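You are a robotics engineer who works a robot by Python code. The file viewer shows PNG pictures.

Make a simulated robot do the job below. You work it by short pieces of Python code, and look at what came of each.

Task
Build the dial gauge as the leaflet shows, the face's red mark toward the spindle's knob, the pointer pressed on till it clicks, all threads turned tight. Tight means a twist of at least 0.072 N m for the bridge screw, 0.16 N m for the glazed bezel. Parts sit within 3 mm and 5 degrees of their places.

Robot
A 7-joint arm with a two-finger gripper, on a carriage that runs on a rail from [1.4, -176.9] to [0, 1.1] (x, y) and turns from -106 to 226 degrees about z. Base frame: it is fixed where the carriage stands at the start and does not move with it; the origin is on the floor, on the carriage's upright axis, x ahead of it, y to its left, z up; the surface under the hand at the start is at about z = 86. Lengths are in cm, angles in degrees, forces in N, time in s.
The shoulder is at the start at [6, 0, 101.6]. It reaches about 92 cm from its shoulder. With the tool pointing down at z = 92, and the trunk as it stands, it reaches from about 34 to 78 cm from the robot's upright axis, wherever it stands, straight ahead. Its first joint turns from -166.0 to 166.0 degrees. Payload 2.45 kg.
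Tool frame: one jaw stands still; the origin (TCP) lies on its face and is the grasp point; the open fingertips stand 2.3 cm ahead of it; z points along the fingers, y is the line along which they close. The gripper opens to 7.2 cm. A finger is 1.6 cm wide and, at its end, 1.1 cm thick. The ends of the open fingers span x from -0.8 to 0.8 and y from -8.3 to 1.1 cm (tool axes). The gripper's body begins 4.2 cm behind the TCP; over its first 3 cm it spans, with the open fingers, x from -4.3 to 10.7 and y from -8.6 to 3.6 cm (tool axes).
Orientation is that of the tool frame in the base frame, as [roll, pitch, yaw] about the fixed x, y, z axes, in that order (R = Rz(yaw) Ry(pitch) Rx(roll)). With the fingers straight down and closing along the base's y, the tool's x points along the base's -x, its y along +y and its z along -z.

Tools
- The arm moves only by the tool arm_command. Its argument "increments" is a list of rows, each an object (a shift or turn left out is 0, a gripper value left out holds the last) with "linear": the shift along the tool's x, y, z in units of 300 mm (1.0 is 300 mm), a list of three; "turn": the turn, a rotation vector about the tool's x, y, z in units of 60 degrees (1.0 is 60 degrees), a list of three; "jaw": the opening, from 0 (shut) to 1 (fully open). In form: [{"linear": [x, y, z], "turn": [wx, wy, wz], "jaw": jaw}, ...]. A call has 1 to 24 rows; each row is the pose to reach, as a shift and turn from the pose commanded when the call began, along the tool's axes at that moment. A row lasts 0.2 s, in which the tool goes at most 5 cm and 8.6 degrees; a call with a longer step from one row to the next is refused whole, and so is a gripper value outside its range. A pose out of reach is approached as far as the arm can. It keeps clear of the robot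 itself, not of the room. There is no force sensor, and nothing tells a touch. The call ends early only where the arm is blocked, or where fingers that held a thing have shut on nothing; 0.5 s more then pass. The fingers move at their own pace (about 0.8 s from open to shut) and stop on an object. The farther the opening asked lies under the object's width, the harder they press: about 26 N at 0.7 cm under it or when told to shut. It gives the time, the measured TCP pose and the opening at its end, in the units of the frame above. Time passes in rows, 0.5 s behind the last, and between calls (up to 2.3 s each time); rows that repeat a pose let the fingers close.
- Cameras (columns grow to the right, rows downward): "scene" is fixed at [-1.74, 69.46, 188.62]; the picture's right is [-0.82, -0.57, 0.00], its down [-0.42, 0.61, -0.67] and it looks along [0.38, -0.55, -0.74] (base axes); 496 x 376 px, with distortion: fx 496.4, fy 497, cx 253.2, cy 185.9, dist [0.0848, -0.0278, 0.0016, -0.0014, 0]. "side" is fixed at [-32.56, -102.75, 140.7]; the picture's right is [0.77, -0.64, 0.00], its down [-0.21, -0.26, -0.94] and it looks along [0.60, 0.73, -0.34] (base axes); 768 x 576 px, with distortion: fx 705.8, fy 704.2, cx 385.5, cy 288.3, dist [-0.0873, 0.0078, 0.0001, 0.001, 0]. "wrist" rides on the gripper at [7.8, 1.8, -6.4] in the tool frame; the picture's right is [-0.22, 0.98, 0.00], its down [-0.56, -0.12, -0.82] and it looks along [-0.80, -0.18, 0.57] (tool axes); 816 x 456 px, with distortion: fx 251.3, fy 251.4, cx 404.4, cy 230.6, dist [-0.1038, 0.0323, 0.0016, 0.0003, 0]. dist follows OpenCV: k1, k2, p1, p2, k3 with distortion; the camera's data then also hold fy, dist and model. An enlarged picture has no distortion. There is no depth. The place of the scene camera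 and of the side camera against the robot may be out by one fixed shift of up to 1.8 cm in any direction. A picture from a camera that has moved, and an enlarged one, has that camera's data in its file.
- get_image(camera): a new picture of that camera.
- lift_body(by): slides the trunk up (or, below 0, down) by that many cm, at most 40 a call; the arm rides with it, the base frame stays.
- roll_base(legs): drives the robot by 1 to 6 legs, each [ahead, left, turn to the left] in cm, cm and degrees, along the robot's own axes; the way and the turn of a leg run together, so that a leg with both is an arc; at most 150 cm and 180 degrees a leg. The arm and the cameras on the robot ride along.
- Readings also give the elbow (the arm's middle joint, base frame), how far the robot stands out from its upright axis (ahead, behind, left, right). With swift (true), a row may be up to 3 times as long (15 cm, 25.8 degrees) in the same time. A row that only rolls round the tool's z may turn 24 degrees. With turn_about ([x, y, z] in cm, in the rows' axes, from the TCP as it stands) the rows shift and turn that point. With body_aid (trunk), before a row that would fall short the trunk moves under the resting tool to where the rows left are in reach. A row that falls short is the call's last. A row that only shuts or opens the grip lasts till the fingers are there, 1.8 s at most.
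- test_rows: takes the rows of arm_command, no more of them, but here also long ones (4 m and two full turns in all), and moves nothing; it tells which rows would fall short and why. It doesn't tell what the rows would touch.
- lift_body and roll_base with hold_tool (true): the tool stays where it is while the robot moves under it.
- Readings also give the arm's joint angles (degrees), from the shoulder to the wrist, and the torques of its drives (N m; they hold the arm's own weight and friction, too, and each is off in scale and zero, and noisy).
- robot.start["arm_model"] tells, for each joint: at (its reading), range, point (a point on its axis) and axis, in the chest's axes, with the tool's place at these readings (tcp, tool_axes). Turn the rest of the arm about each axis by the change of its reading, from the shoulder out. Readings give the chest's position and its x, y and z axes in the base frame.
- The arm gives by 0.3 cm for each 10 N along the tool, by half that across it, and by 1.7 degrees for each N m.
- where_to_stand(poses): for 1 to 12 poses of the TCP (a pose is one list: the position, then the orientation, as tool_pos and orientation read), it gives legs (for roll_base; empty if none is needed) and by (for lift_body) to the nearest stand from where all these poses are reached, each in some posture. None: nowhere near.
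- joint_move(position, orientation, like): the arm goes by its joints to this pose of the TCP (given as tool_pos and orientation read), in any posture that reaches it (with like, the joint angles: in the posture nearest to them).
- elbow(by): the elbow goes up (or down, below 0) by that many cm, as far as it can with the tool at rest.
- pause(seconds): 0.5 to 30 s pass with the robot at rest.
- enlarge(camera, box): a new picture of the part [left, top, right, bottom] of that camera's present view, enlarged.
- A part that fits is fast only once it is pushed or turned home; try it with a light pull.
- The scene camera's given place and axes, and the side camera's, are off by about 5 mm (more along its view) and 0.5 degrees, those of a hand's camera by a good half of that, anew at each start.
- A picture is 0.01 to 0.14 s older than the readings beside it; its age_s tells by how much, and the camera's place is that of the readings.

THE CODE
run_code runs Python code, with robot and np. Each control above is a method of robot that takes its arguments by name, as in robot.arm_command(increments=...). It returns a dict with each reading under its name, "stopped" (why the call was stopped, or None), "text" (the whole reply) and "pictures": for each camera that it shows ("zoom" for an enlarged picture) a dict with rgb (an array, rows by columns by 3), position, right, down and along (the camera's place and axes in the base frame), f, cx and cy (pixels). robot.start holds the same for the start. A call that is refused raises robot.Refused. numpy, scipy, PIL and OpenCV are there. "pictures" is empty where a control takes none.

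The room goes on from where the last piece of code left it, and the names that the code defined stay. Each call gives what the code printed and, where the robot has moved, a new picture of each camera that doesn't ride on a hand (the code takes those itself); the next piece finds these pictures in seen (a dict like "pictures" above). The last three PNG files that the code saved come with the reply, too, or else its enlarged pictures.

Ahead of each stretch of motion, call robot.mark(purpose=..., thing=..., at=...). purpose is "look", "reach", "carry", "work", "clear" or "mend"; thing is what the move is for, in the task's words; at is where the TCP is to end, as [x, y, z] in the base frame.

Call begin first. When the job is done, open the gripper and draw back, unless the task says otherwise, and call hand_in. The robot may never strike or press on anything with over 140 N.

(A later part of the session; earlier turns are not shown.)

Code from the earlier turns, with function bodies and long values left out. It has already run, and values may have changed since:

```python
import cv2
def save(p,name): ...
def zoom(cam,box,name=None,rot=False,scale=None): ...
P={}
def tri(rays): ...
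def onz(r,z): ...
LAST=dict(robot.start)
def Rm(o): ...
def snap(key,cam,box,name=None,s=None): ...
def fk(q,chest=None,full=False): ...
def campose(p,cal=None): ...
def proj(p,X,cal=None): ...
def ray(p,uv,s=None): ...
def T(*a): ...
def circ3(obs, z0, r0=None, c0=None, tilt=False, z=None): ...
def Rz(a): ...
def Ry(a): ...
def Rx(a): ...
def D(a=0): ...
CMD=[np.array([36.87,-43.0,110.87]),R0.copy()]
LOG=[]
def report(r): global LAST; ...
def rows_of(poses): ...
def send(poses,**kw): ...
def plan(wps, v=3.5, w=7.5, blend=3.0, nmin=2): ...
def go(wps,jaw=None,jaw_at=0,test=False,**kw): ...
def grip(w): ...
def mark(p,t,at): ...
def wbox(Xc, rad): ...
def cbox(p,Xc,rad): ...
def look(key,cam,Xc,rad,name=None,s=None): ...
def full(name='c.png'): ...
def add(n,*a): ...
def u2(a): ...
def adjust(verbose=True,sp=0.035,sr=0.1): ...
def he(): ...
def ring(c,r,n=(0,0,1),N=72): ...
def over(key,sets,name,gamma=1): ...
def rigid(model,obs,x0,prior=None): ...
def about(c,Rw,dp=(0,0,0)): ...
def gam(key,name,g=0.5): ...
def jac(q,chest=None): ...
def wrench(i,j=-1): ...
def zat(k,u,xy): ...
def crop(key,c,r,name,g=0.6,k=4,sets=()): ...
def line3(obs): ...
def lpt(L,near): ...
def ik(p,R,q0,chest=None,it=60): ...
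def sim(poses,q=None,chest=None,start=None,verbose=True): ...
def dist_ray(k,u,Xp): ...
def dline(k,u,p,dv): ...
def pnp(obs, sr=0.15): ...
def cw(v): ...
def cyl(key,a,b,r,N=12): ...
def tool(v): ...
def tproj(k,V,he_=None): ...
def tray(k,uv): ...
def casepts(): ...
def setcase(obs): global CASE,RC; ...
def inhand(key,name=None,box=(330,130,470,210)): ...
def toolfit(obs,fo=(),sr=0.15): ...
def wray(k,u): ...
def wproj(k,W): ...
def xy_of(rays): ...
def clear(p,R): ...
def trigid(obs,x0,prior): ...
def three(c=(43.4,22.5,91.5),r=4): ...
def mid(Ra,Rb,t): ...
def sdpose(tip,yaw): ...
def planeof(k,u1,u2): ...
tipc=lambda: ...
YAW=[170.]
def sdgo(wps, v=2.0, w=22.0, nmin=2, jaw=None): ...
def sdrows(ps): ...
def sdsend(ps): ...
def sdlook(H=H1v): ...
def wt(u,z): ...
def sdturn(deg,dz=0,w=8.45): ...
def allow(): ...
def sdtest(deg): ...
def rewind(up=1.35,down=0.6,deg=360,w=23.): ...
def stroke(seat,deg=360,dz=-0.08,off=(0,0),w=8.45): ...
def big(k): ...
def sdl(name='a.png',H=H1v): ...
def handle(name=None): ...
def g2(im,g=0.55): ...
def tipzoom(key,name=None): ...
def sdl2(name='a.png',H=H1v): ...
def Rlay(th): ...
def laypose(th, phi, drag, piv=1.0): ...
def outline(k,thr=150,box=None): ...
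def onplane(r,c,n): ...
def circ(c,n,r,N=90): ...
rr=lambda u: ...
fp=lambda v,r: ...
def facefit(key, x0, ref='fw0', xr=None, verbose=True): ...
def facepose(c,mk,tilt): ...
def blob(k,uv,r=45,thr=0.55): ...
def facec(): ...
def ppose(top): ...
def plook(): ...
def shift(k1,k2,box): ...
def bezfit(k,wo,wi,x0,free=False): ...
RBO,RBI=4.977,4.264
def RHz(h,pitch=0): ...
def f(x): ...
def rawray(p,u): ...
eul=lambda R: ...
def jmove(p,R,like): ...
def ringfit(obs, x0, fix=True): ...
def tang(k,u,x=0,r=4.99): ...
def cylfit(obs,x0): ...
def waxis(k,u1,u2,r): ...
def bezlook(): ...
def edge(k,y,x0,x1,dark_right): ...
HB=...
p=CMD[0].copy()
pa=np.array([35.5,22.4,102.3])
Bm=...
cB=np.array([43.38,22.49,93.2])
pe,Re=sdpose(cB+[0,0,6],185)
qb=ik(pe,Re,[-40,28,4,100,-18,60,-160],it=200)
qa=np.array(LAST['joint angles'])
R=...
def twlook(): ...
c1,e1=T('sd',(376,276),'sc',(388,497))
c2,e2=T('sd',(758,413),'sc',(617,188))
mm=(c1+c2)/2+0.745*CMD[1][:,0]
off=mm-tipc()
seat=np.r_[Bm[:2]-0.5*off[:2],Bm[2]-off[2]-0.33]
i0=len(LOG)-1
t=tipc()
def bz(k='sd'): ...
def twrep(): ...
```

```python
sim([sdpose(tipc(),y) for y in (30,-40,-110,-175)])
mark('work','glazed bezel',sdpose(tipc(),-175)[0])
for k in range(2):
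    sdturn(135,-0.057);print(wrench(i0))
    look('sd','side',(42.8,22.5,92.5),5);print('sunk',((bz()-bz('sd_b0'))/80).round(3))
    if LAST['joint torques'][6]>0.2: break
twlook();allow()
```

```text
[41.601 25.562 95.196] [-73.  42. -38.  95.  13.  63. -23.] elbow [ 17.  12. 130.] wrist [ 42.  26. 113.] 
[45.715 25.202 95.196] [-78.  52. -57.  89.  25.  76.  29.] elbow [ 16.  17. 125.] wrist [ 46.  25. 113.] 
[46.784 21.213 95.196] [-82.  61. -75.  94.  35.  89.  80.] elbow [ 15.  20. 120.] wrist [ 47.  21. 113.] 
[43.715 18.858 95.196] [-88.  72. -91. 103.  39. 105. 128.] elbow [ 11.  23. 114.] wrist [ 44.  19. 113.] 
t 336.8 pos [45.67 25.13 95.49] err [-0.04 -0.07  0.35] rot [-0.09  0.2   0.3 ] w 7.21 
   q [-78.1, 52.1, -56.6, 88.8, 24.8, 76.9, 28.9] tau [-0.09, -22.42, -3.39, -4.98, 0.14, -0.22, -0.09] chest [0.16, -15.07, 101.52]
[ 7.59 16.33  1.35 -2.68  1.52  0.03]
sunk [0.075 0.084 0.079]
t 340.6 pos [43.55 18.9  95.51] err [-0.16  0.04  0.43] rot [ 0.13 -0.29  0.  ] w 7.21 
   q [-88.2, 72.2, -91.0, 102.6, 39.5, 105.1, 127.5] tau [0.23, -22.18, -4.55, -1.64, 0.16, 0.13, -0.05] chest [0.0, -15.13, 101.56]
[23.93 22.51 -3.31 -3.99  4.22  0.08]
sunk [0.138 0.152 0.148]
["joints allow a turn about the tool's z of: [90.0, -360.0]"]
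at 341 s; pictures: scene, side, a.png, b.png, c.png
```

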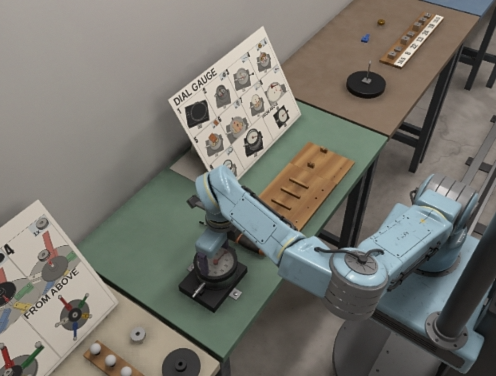

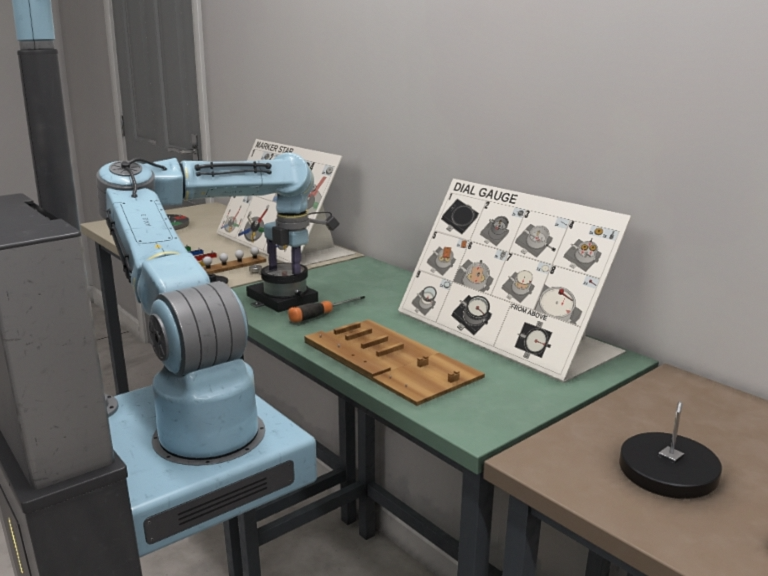

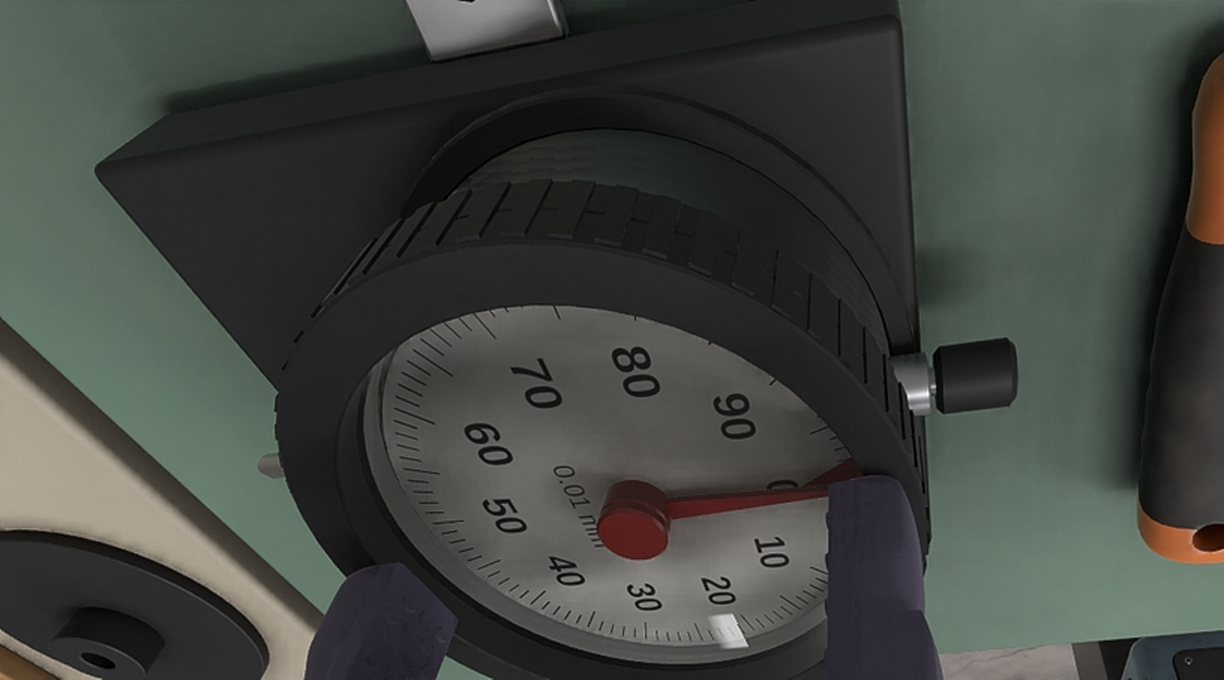

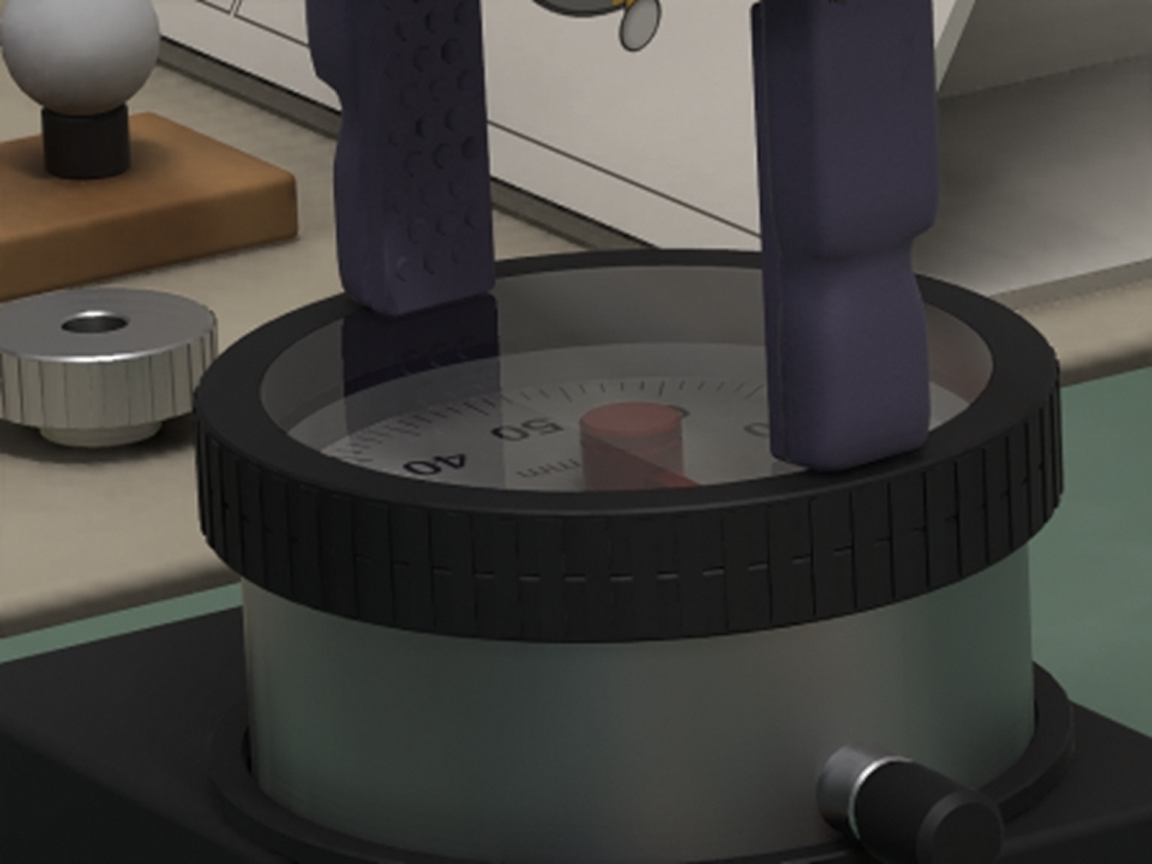

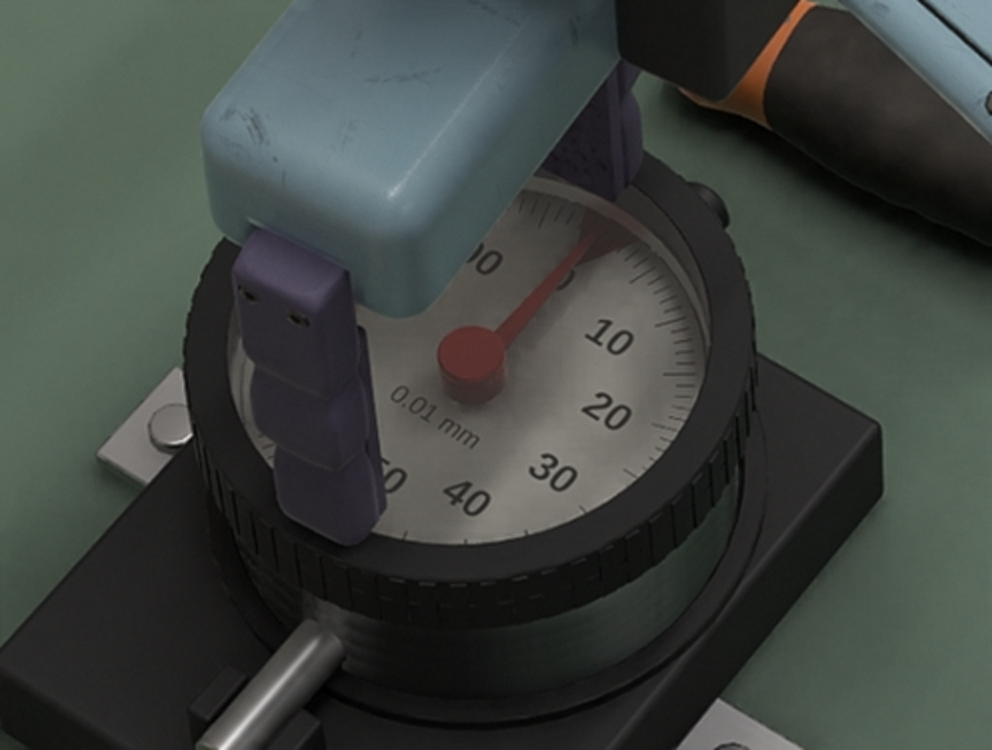

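```python
Zs=tipc().copy()
mark('work','glazed bezel',CMD[0]+[0,0,0.75])
rewind(up=1.25,down=0.5)
i0=len(LOG)-1
mark('work','glazed bezel',sdpose(Zs+[0,0,-0.12],YAW[0]-300)[0])
stroke(Zs,deg=300,dz=-0.125)
twlook();allow();print('sunk',((bz()-bz('sd_b0'))/80).round(3))
```

```text
t 345.2 pos [43.62 19.04 95.76] err [-0.09  0.18 -0.07] rot [ 0.12 -0.19  0.2 ] w 7.21 
   q [-39.5, 32.3, 4.1, 102.3, -17.1, 53.0, -154.2] tau [-0.53, -25.71, 0.77, -9.09, 0.25, -0.11, -0.02] chest [0.03, -15.11, 101.56]
t 350.3 pos [42.55 25.84 95.46] err [ 0.03 -0.1   0.45] rot [ 0.02 -0.1   0.03] w 7.21 
   q [-75.4, 44.2, -42.6, 93.1, 16.3, 66.3, -11.3] tau [0.25, -21.24, -1.96, -6.39, -0.11, -0.04, 0.04] chest [0.0, -15.13, 101.58]
t 353.9 pos [46.63 21.02 95.48] err [-0.03  0.1   0.52] rot [0.22 0.01 0.1 ] w 7.21 
   q [-82.5, 61.9, -75.8, 94.7, 35.9, 89.8, 83.3] tau [0.97, -22.34, -4.24, -2.95, -0.26, -0.21, -0.06] chest [0.12, -14.97, 101.62]
["joints allow a turn about the tool's z of: [140.0, -340.0]"]
sunk [0.253 0.276 0.272]
at 354 s; pictures: scene, side, a.png, b.png, c.png
```

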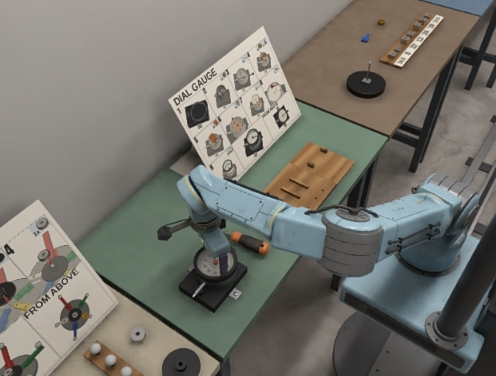

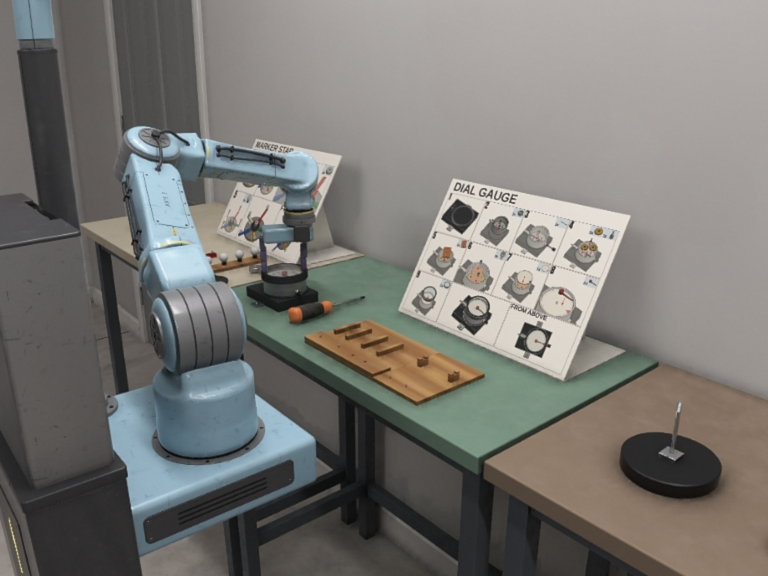

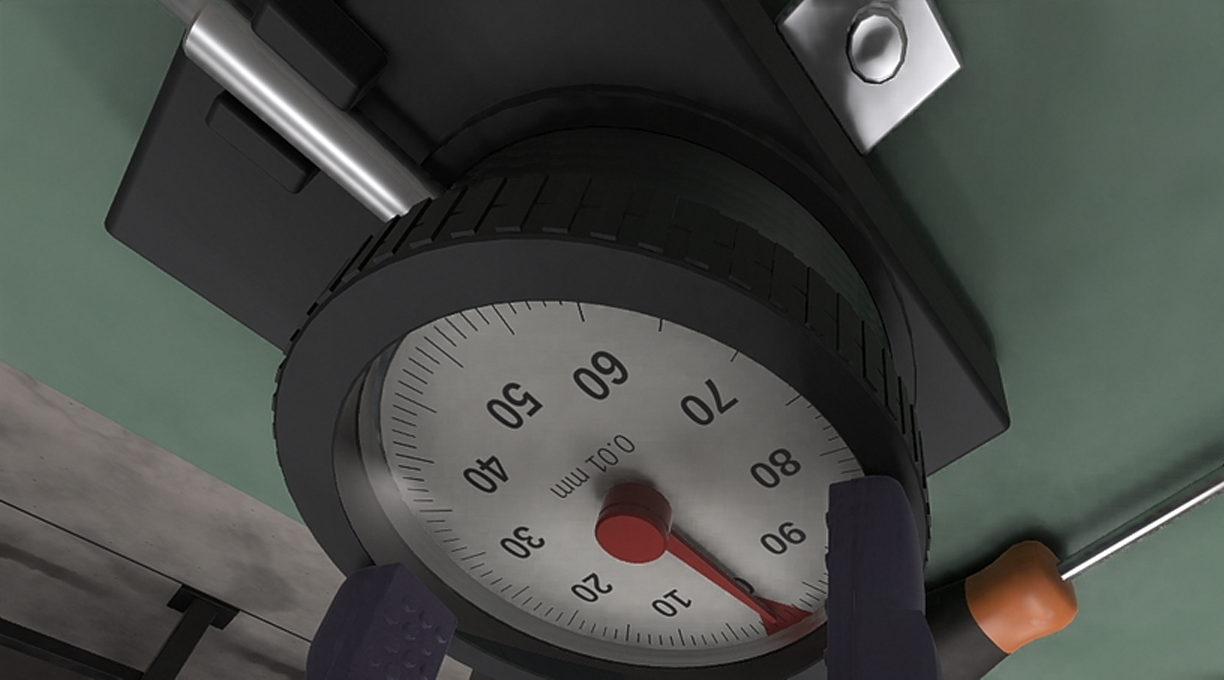

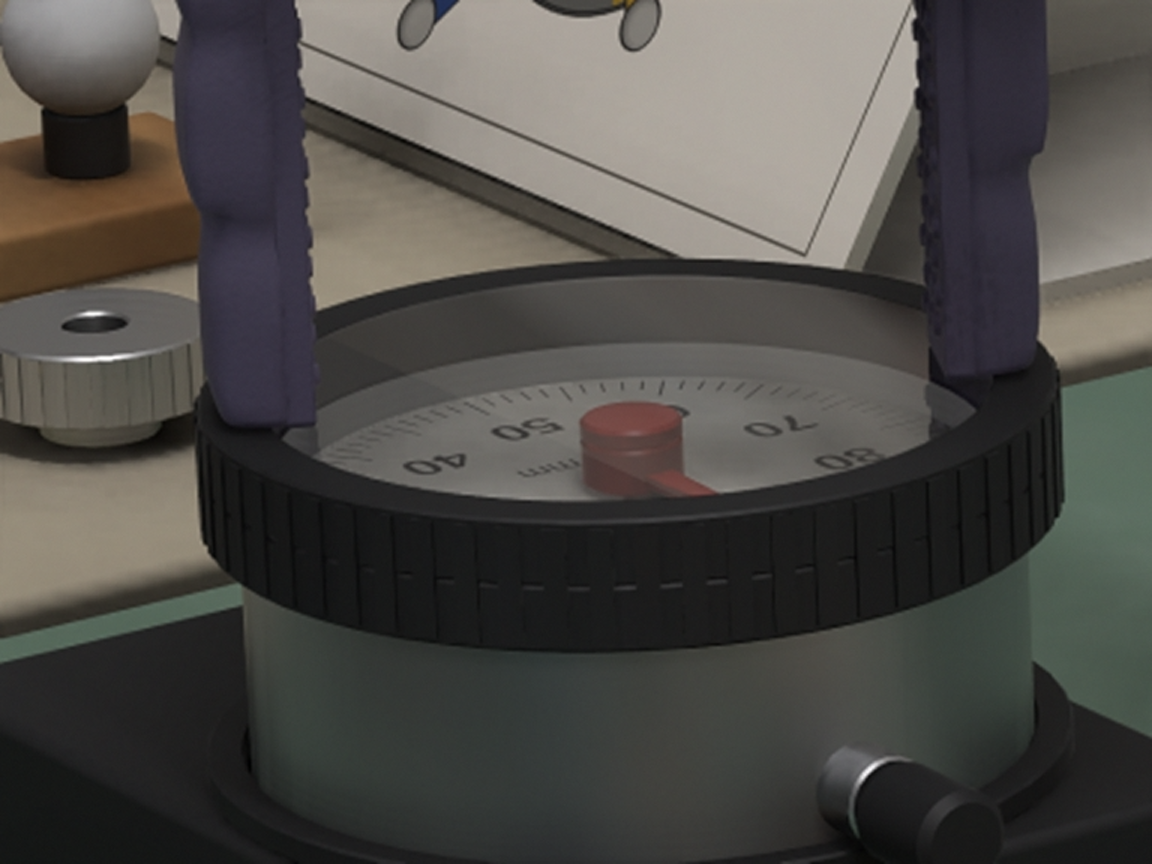

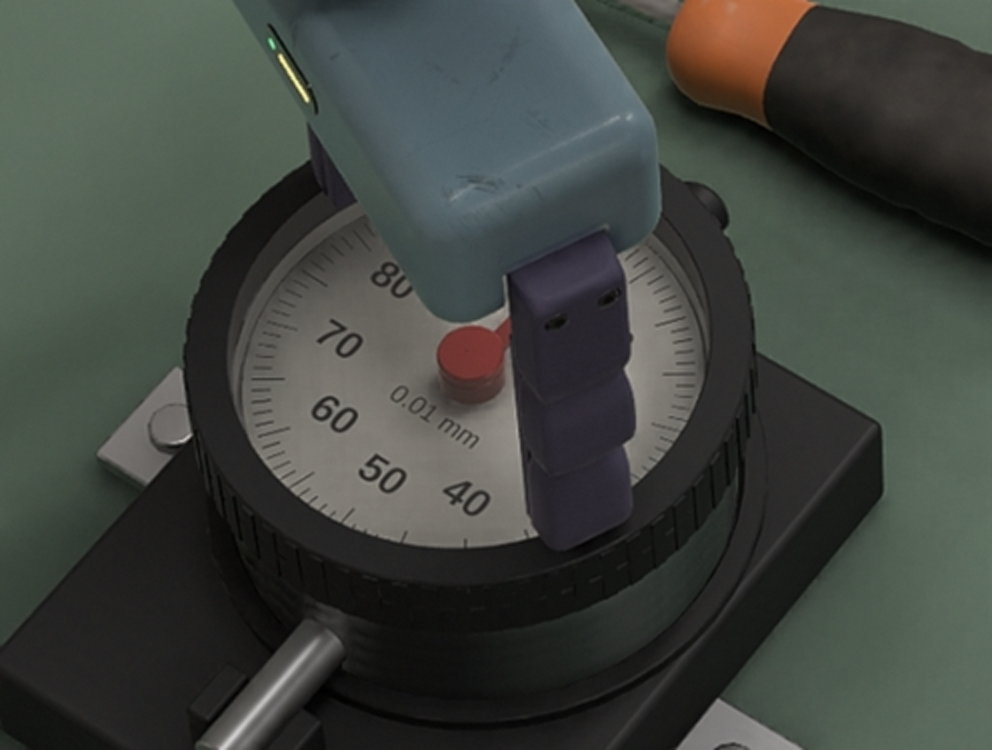

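```python
import inspect
print(YAW, tipc())
print(LAST['text'] if 'text' in LAST else LAST)
```

```text
[np.float64(-115.0)] [43.401 22.445 92.657]
clock: 353.9
tool_pos: [46.63, 21.02, 95.48]
orientation: [-179.9, -0.2, 65.1]
gripper_width: 7.21
joint angles: [-82.5, 61.9, -75.8, 94.7, 35.9, 89.8, 83.3]
joint torques: [0.97, -22.34, -4.24, -2.95, -0.26, -0.21, -0.06]
elbow: [14.5, 20.12, 119.9]
joints allow a turn about the tool's z of: [140.0, -340.0]
trunk travel left (down, up): [-49.9, 9.1]
robot x, y, heading: [0.44, -15.05, -0.1]
stands out: [53.8, 22.8, 45.3, 183.0]
chest position: [0.12, -14.97, 101.62]
chest axes: [[1.0, -0.004, 0.0005], [0.004, 1.0, 0.0001], [-0.0005, -0.0001, 1.0]]
at 354 s; pictures: none, as the robot has not moved
```

```python
mark('work','glazed bezel',sdpose(tipc(),YAW[0]-50)[0])
sdturn(50,-0.02)
print(LAST['joint torques'], LAST['orientation'], YAW); allow()
twlook()
print((bz()-bz('sd_b0'))/80)
```

```text
t 355.8 pos [44.51 19.01 95.47] err [0.18 0.04 0.53] rot [ 0.22 -0.04  0.3 ] w 7.21 
   q [-87.0, 70.4, -88.6, 101.3, 39.4, 102.4, 119.4] tau [-0.19, -21.98, -3.92, -0.79, -0.42, 0.18, -0.01] chest [0.16, -15.25, 101.62]
[-0.19, -21.98, -3.92, -0.79, -0.42, 0.18, -0.01] [-179.8, -0.1, 15.3] [np.float64(-165.0)]
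["joints allow a turn about the tool's z of: [100.0, -360.0]"]
[0.291 0.31  0.306]
at 356 s; pictures: scene, side, a.png, b.png, c.png
```

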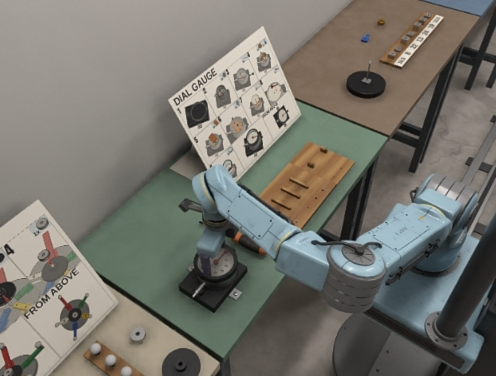

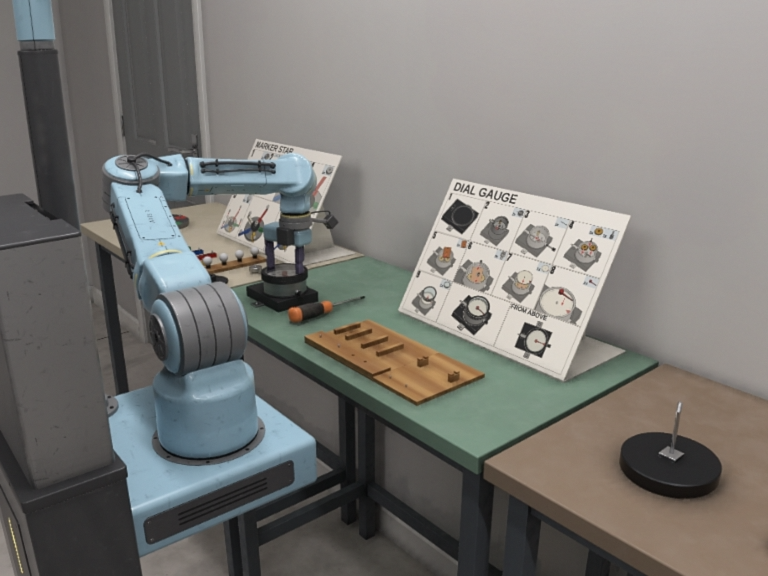

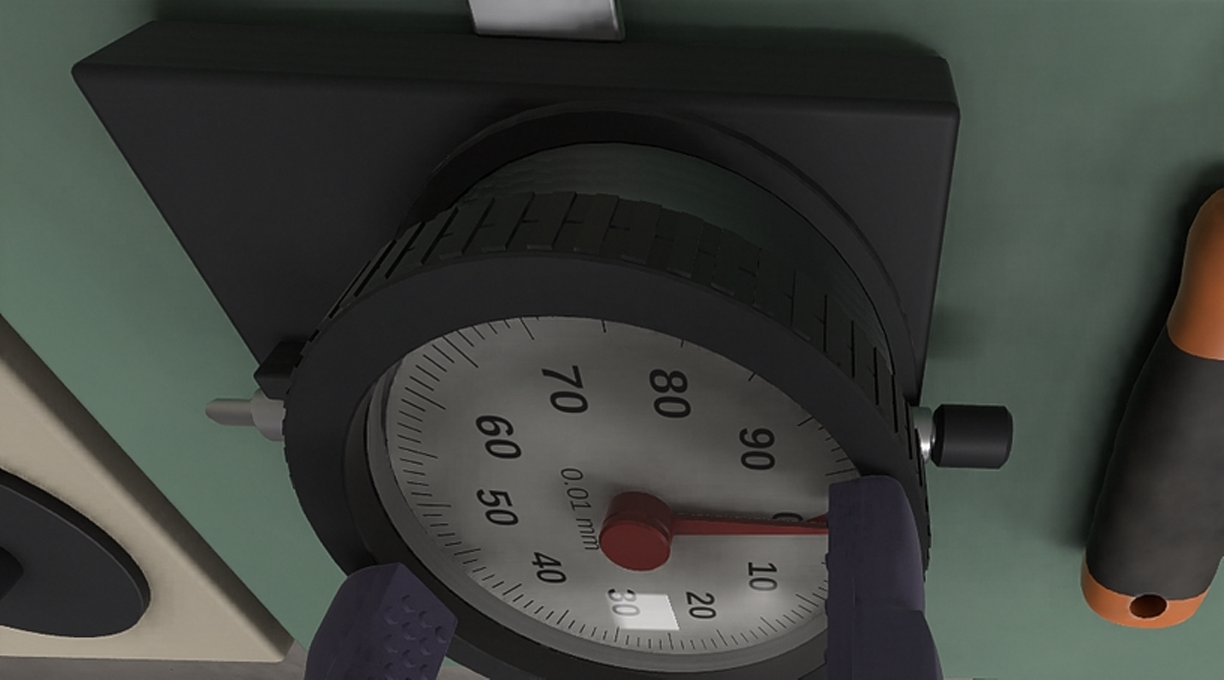

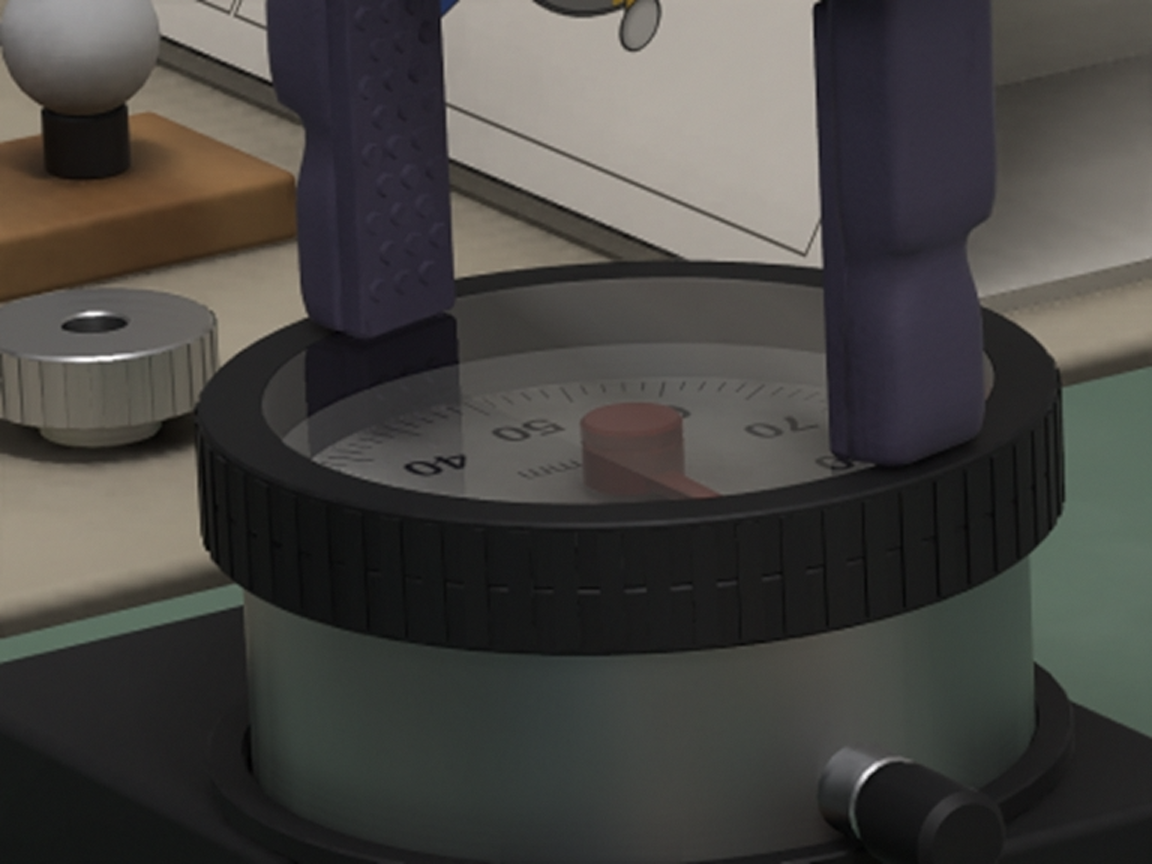

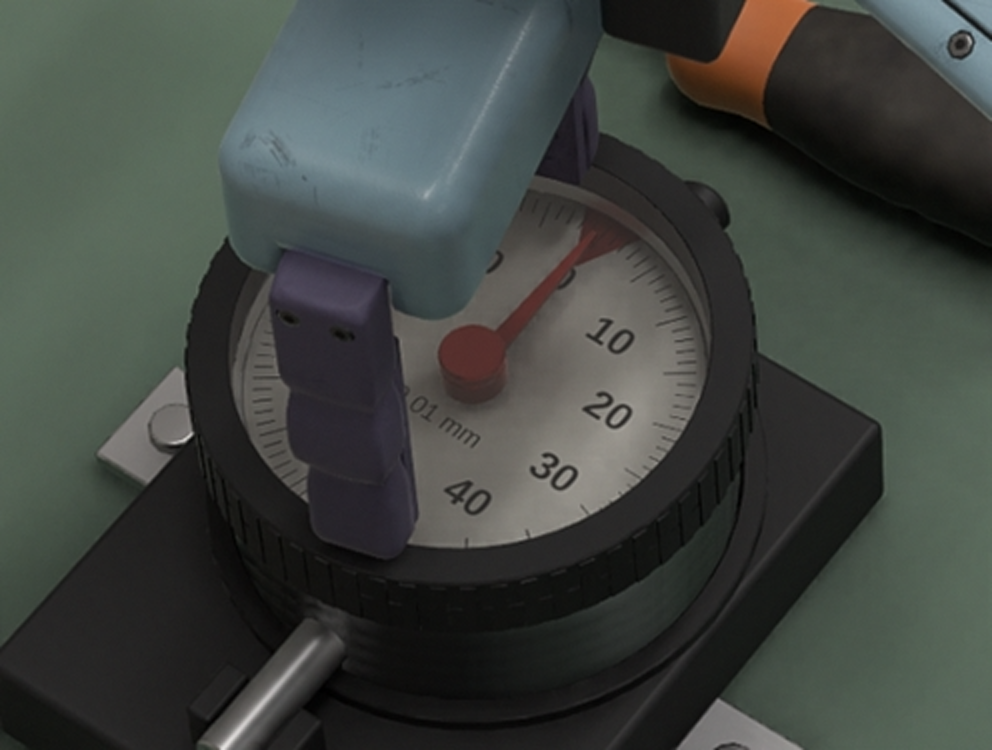

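```python
mark('work','glazed bezel',sdpose(tipc(),YAW[0]-25)[0])
sdturn(25,-0.01)
print(LAST['joint torques'], LAST['orientation'], YAW); allow()
twlook()
print((bz()-bz('sd_b0'))/80)
```

```text
t 357.0 pos [42.94 18.64 95.33] err [ 0.16 -0.26  0.4 ] rot [ 0.21 -0.54  0.1 ] w 7.21 
   q [-89.4, 75.0, -94.1, 104.3, 39.6, 109.0, 139.2] tau [-2.14, -22.35, -2.96, -2.01, 0.31, 0.85, 0.03] chest [0.17, -15.29, 101.62]
[-2.14, -22.35, -2.96, -2.01, 0.31, 0.85, 0.03] [-179.7, -0.5, -9.9] [np.float64(-190.0)]
["joints allow a turn about the tool's z of: [70.0, -360.0]"]
[0.336 0.343 0.334]
at 357 s; pictures: scene, side, a.png, b.png, c.png
```

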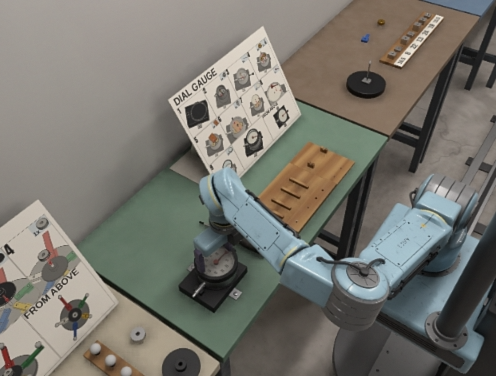

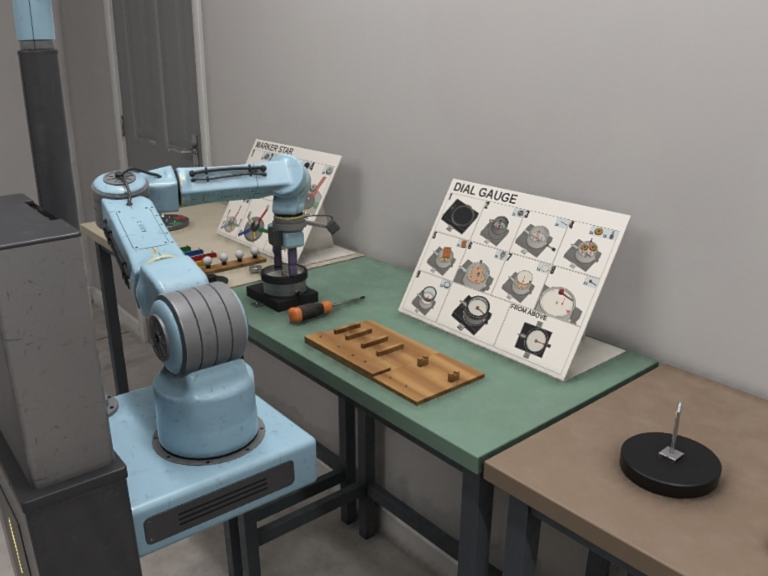

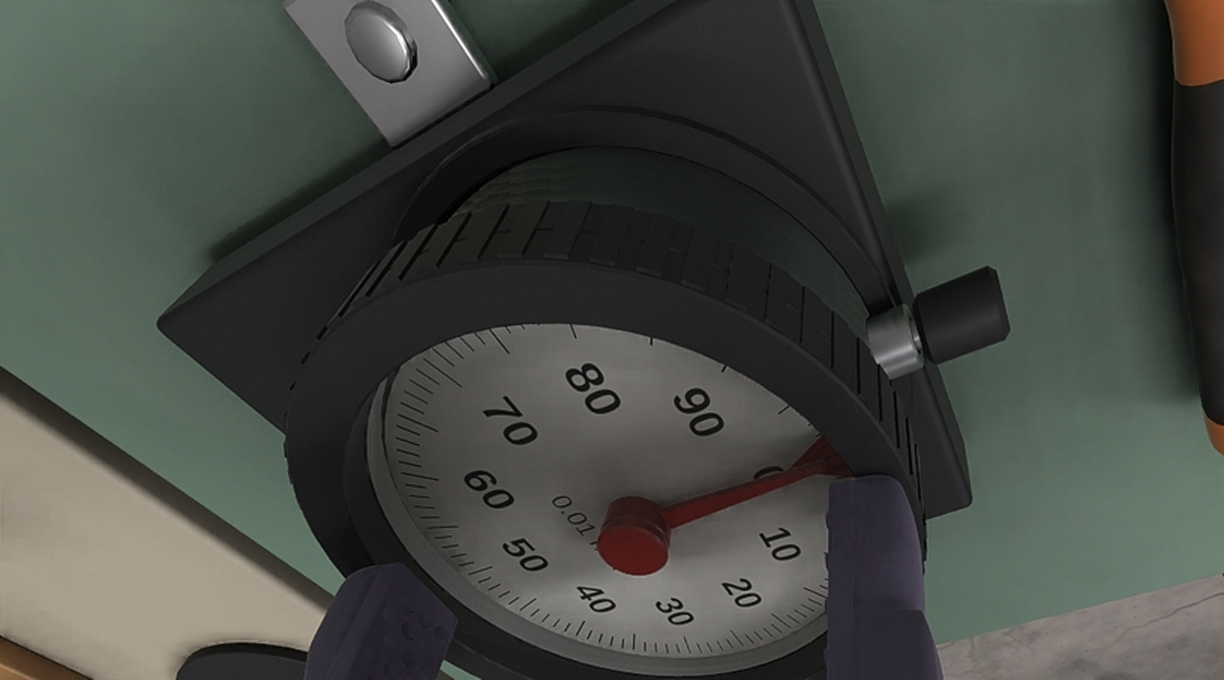

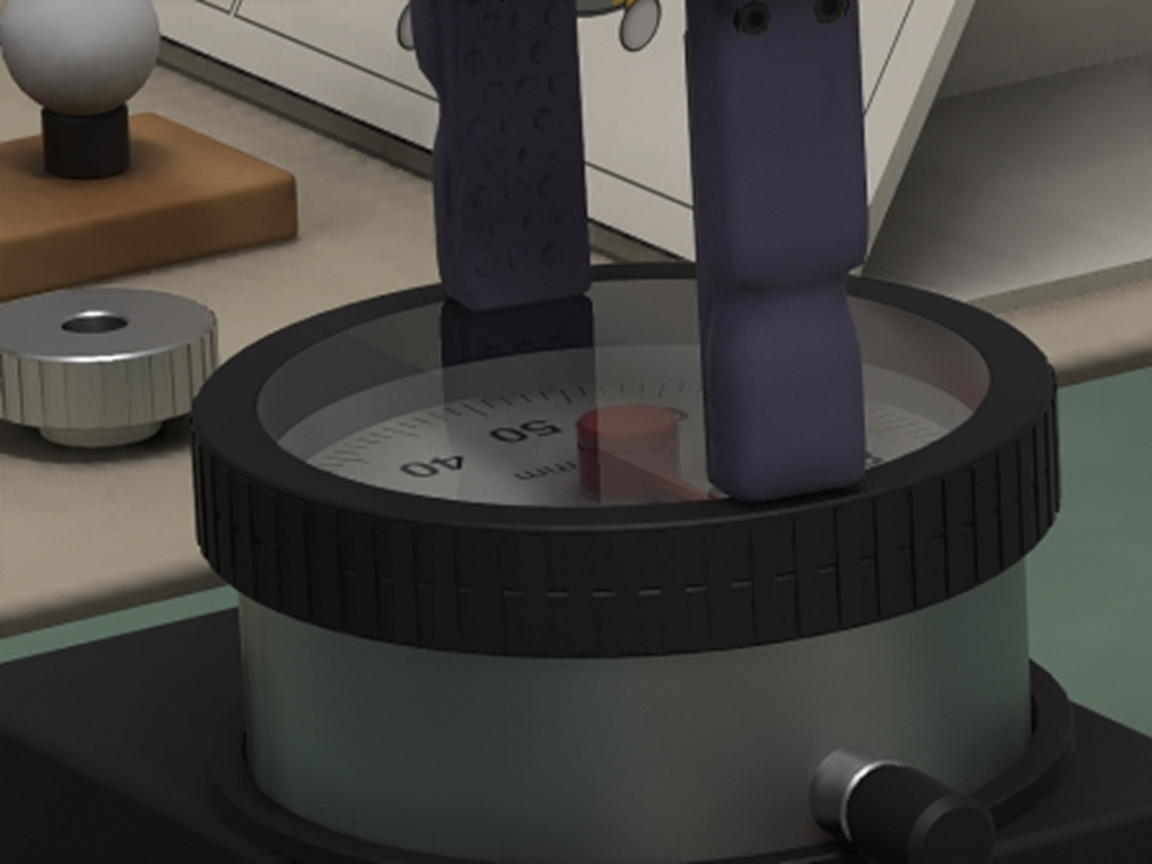

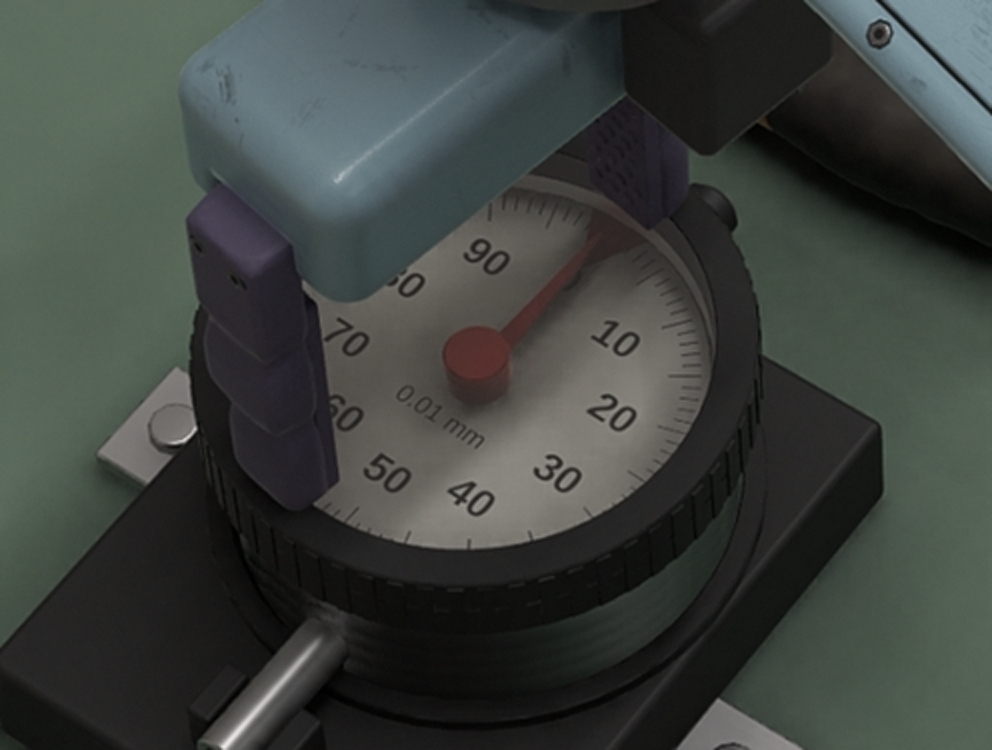

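```python
mark('work','glazed bezel',sdpose(tipc(),YAW[0]-25)[0])
sdturn(25,-0.01)
print(LAST['joint torques'], LAST['orientation'], YAW); allow()
twlook()
print((bz()-bz('sd_b0'))/80)
```

```text
t 358.2 pos [41.34 19.37 95.34] err [ 0.   -0.13  0.42] rot [-0.37 -0.35 -0.3 ] w 7.17 
   q [-91.0, 79.7, -98.9, 105.4, 38.2, 117.2, 159.8] tau [-2.25, -23.35, -4.52, -3.72, 1.29, 0.94, -0.05] chest [0.16, -15.3, 101.61]
[-2.25, -23.35, -4.52, -3.72, 1.29, 0.94, -0.05] [179.9, -0.5, -35.3] [np.float64(-215.0)]
["joints allow a turn about the tool's z of: [50.0, -360.0]"]
[0.331 0.32  0.311]
at 358 s; pictures: scene, side, a.png, b.png, c.png
```

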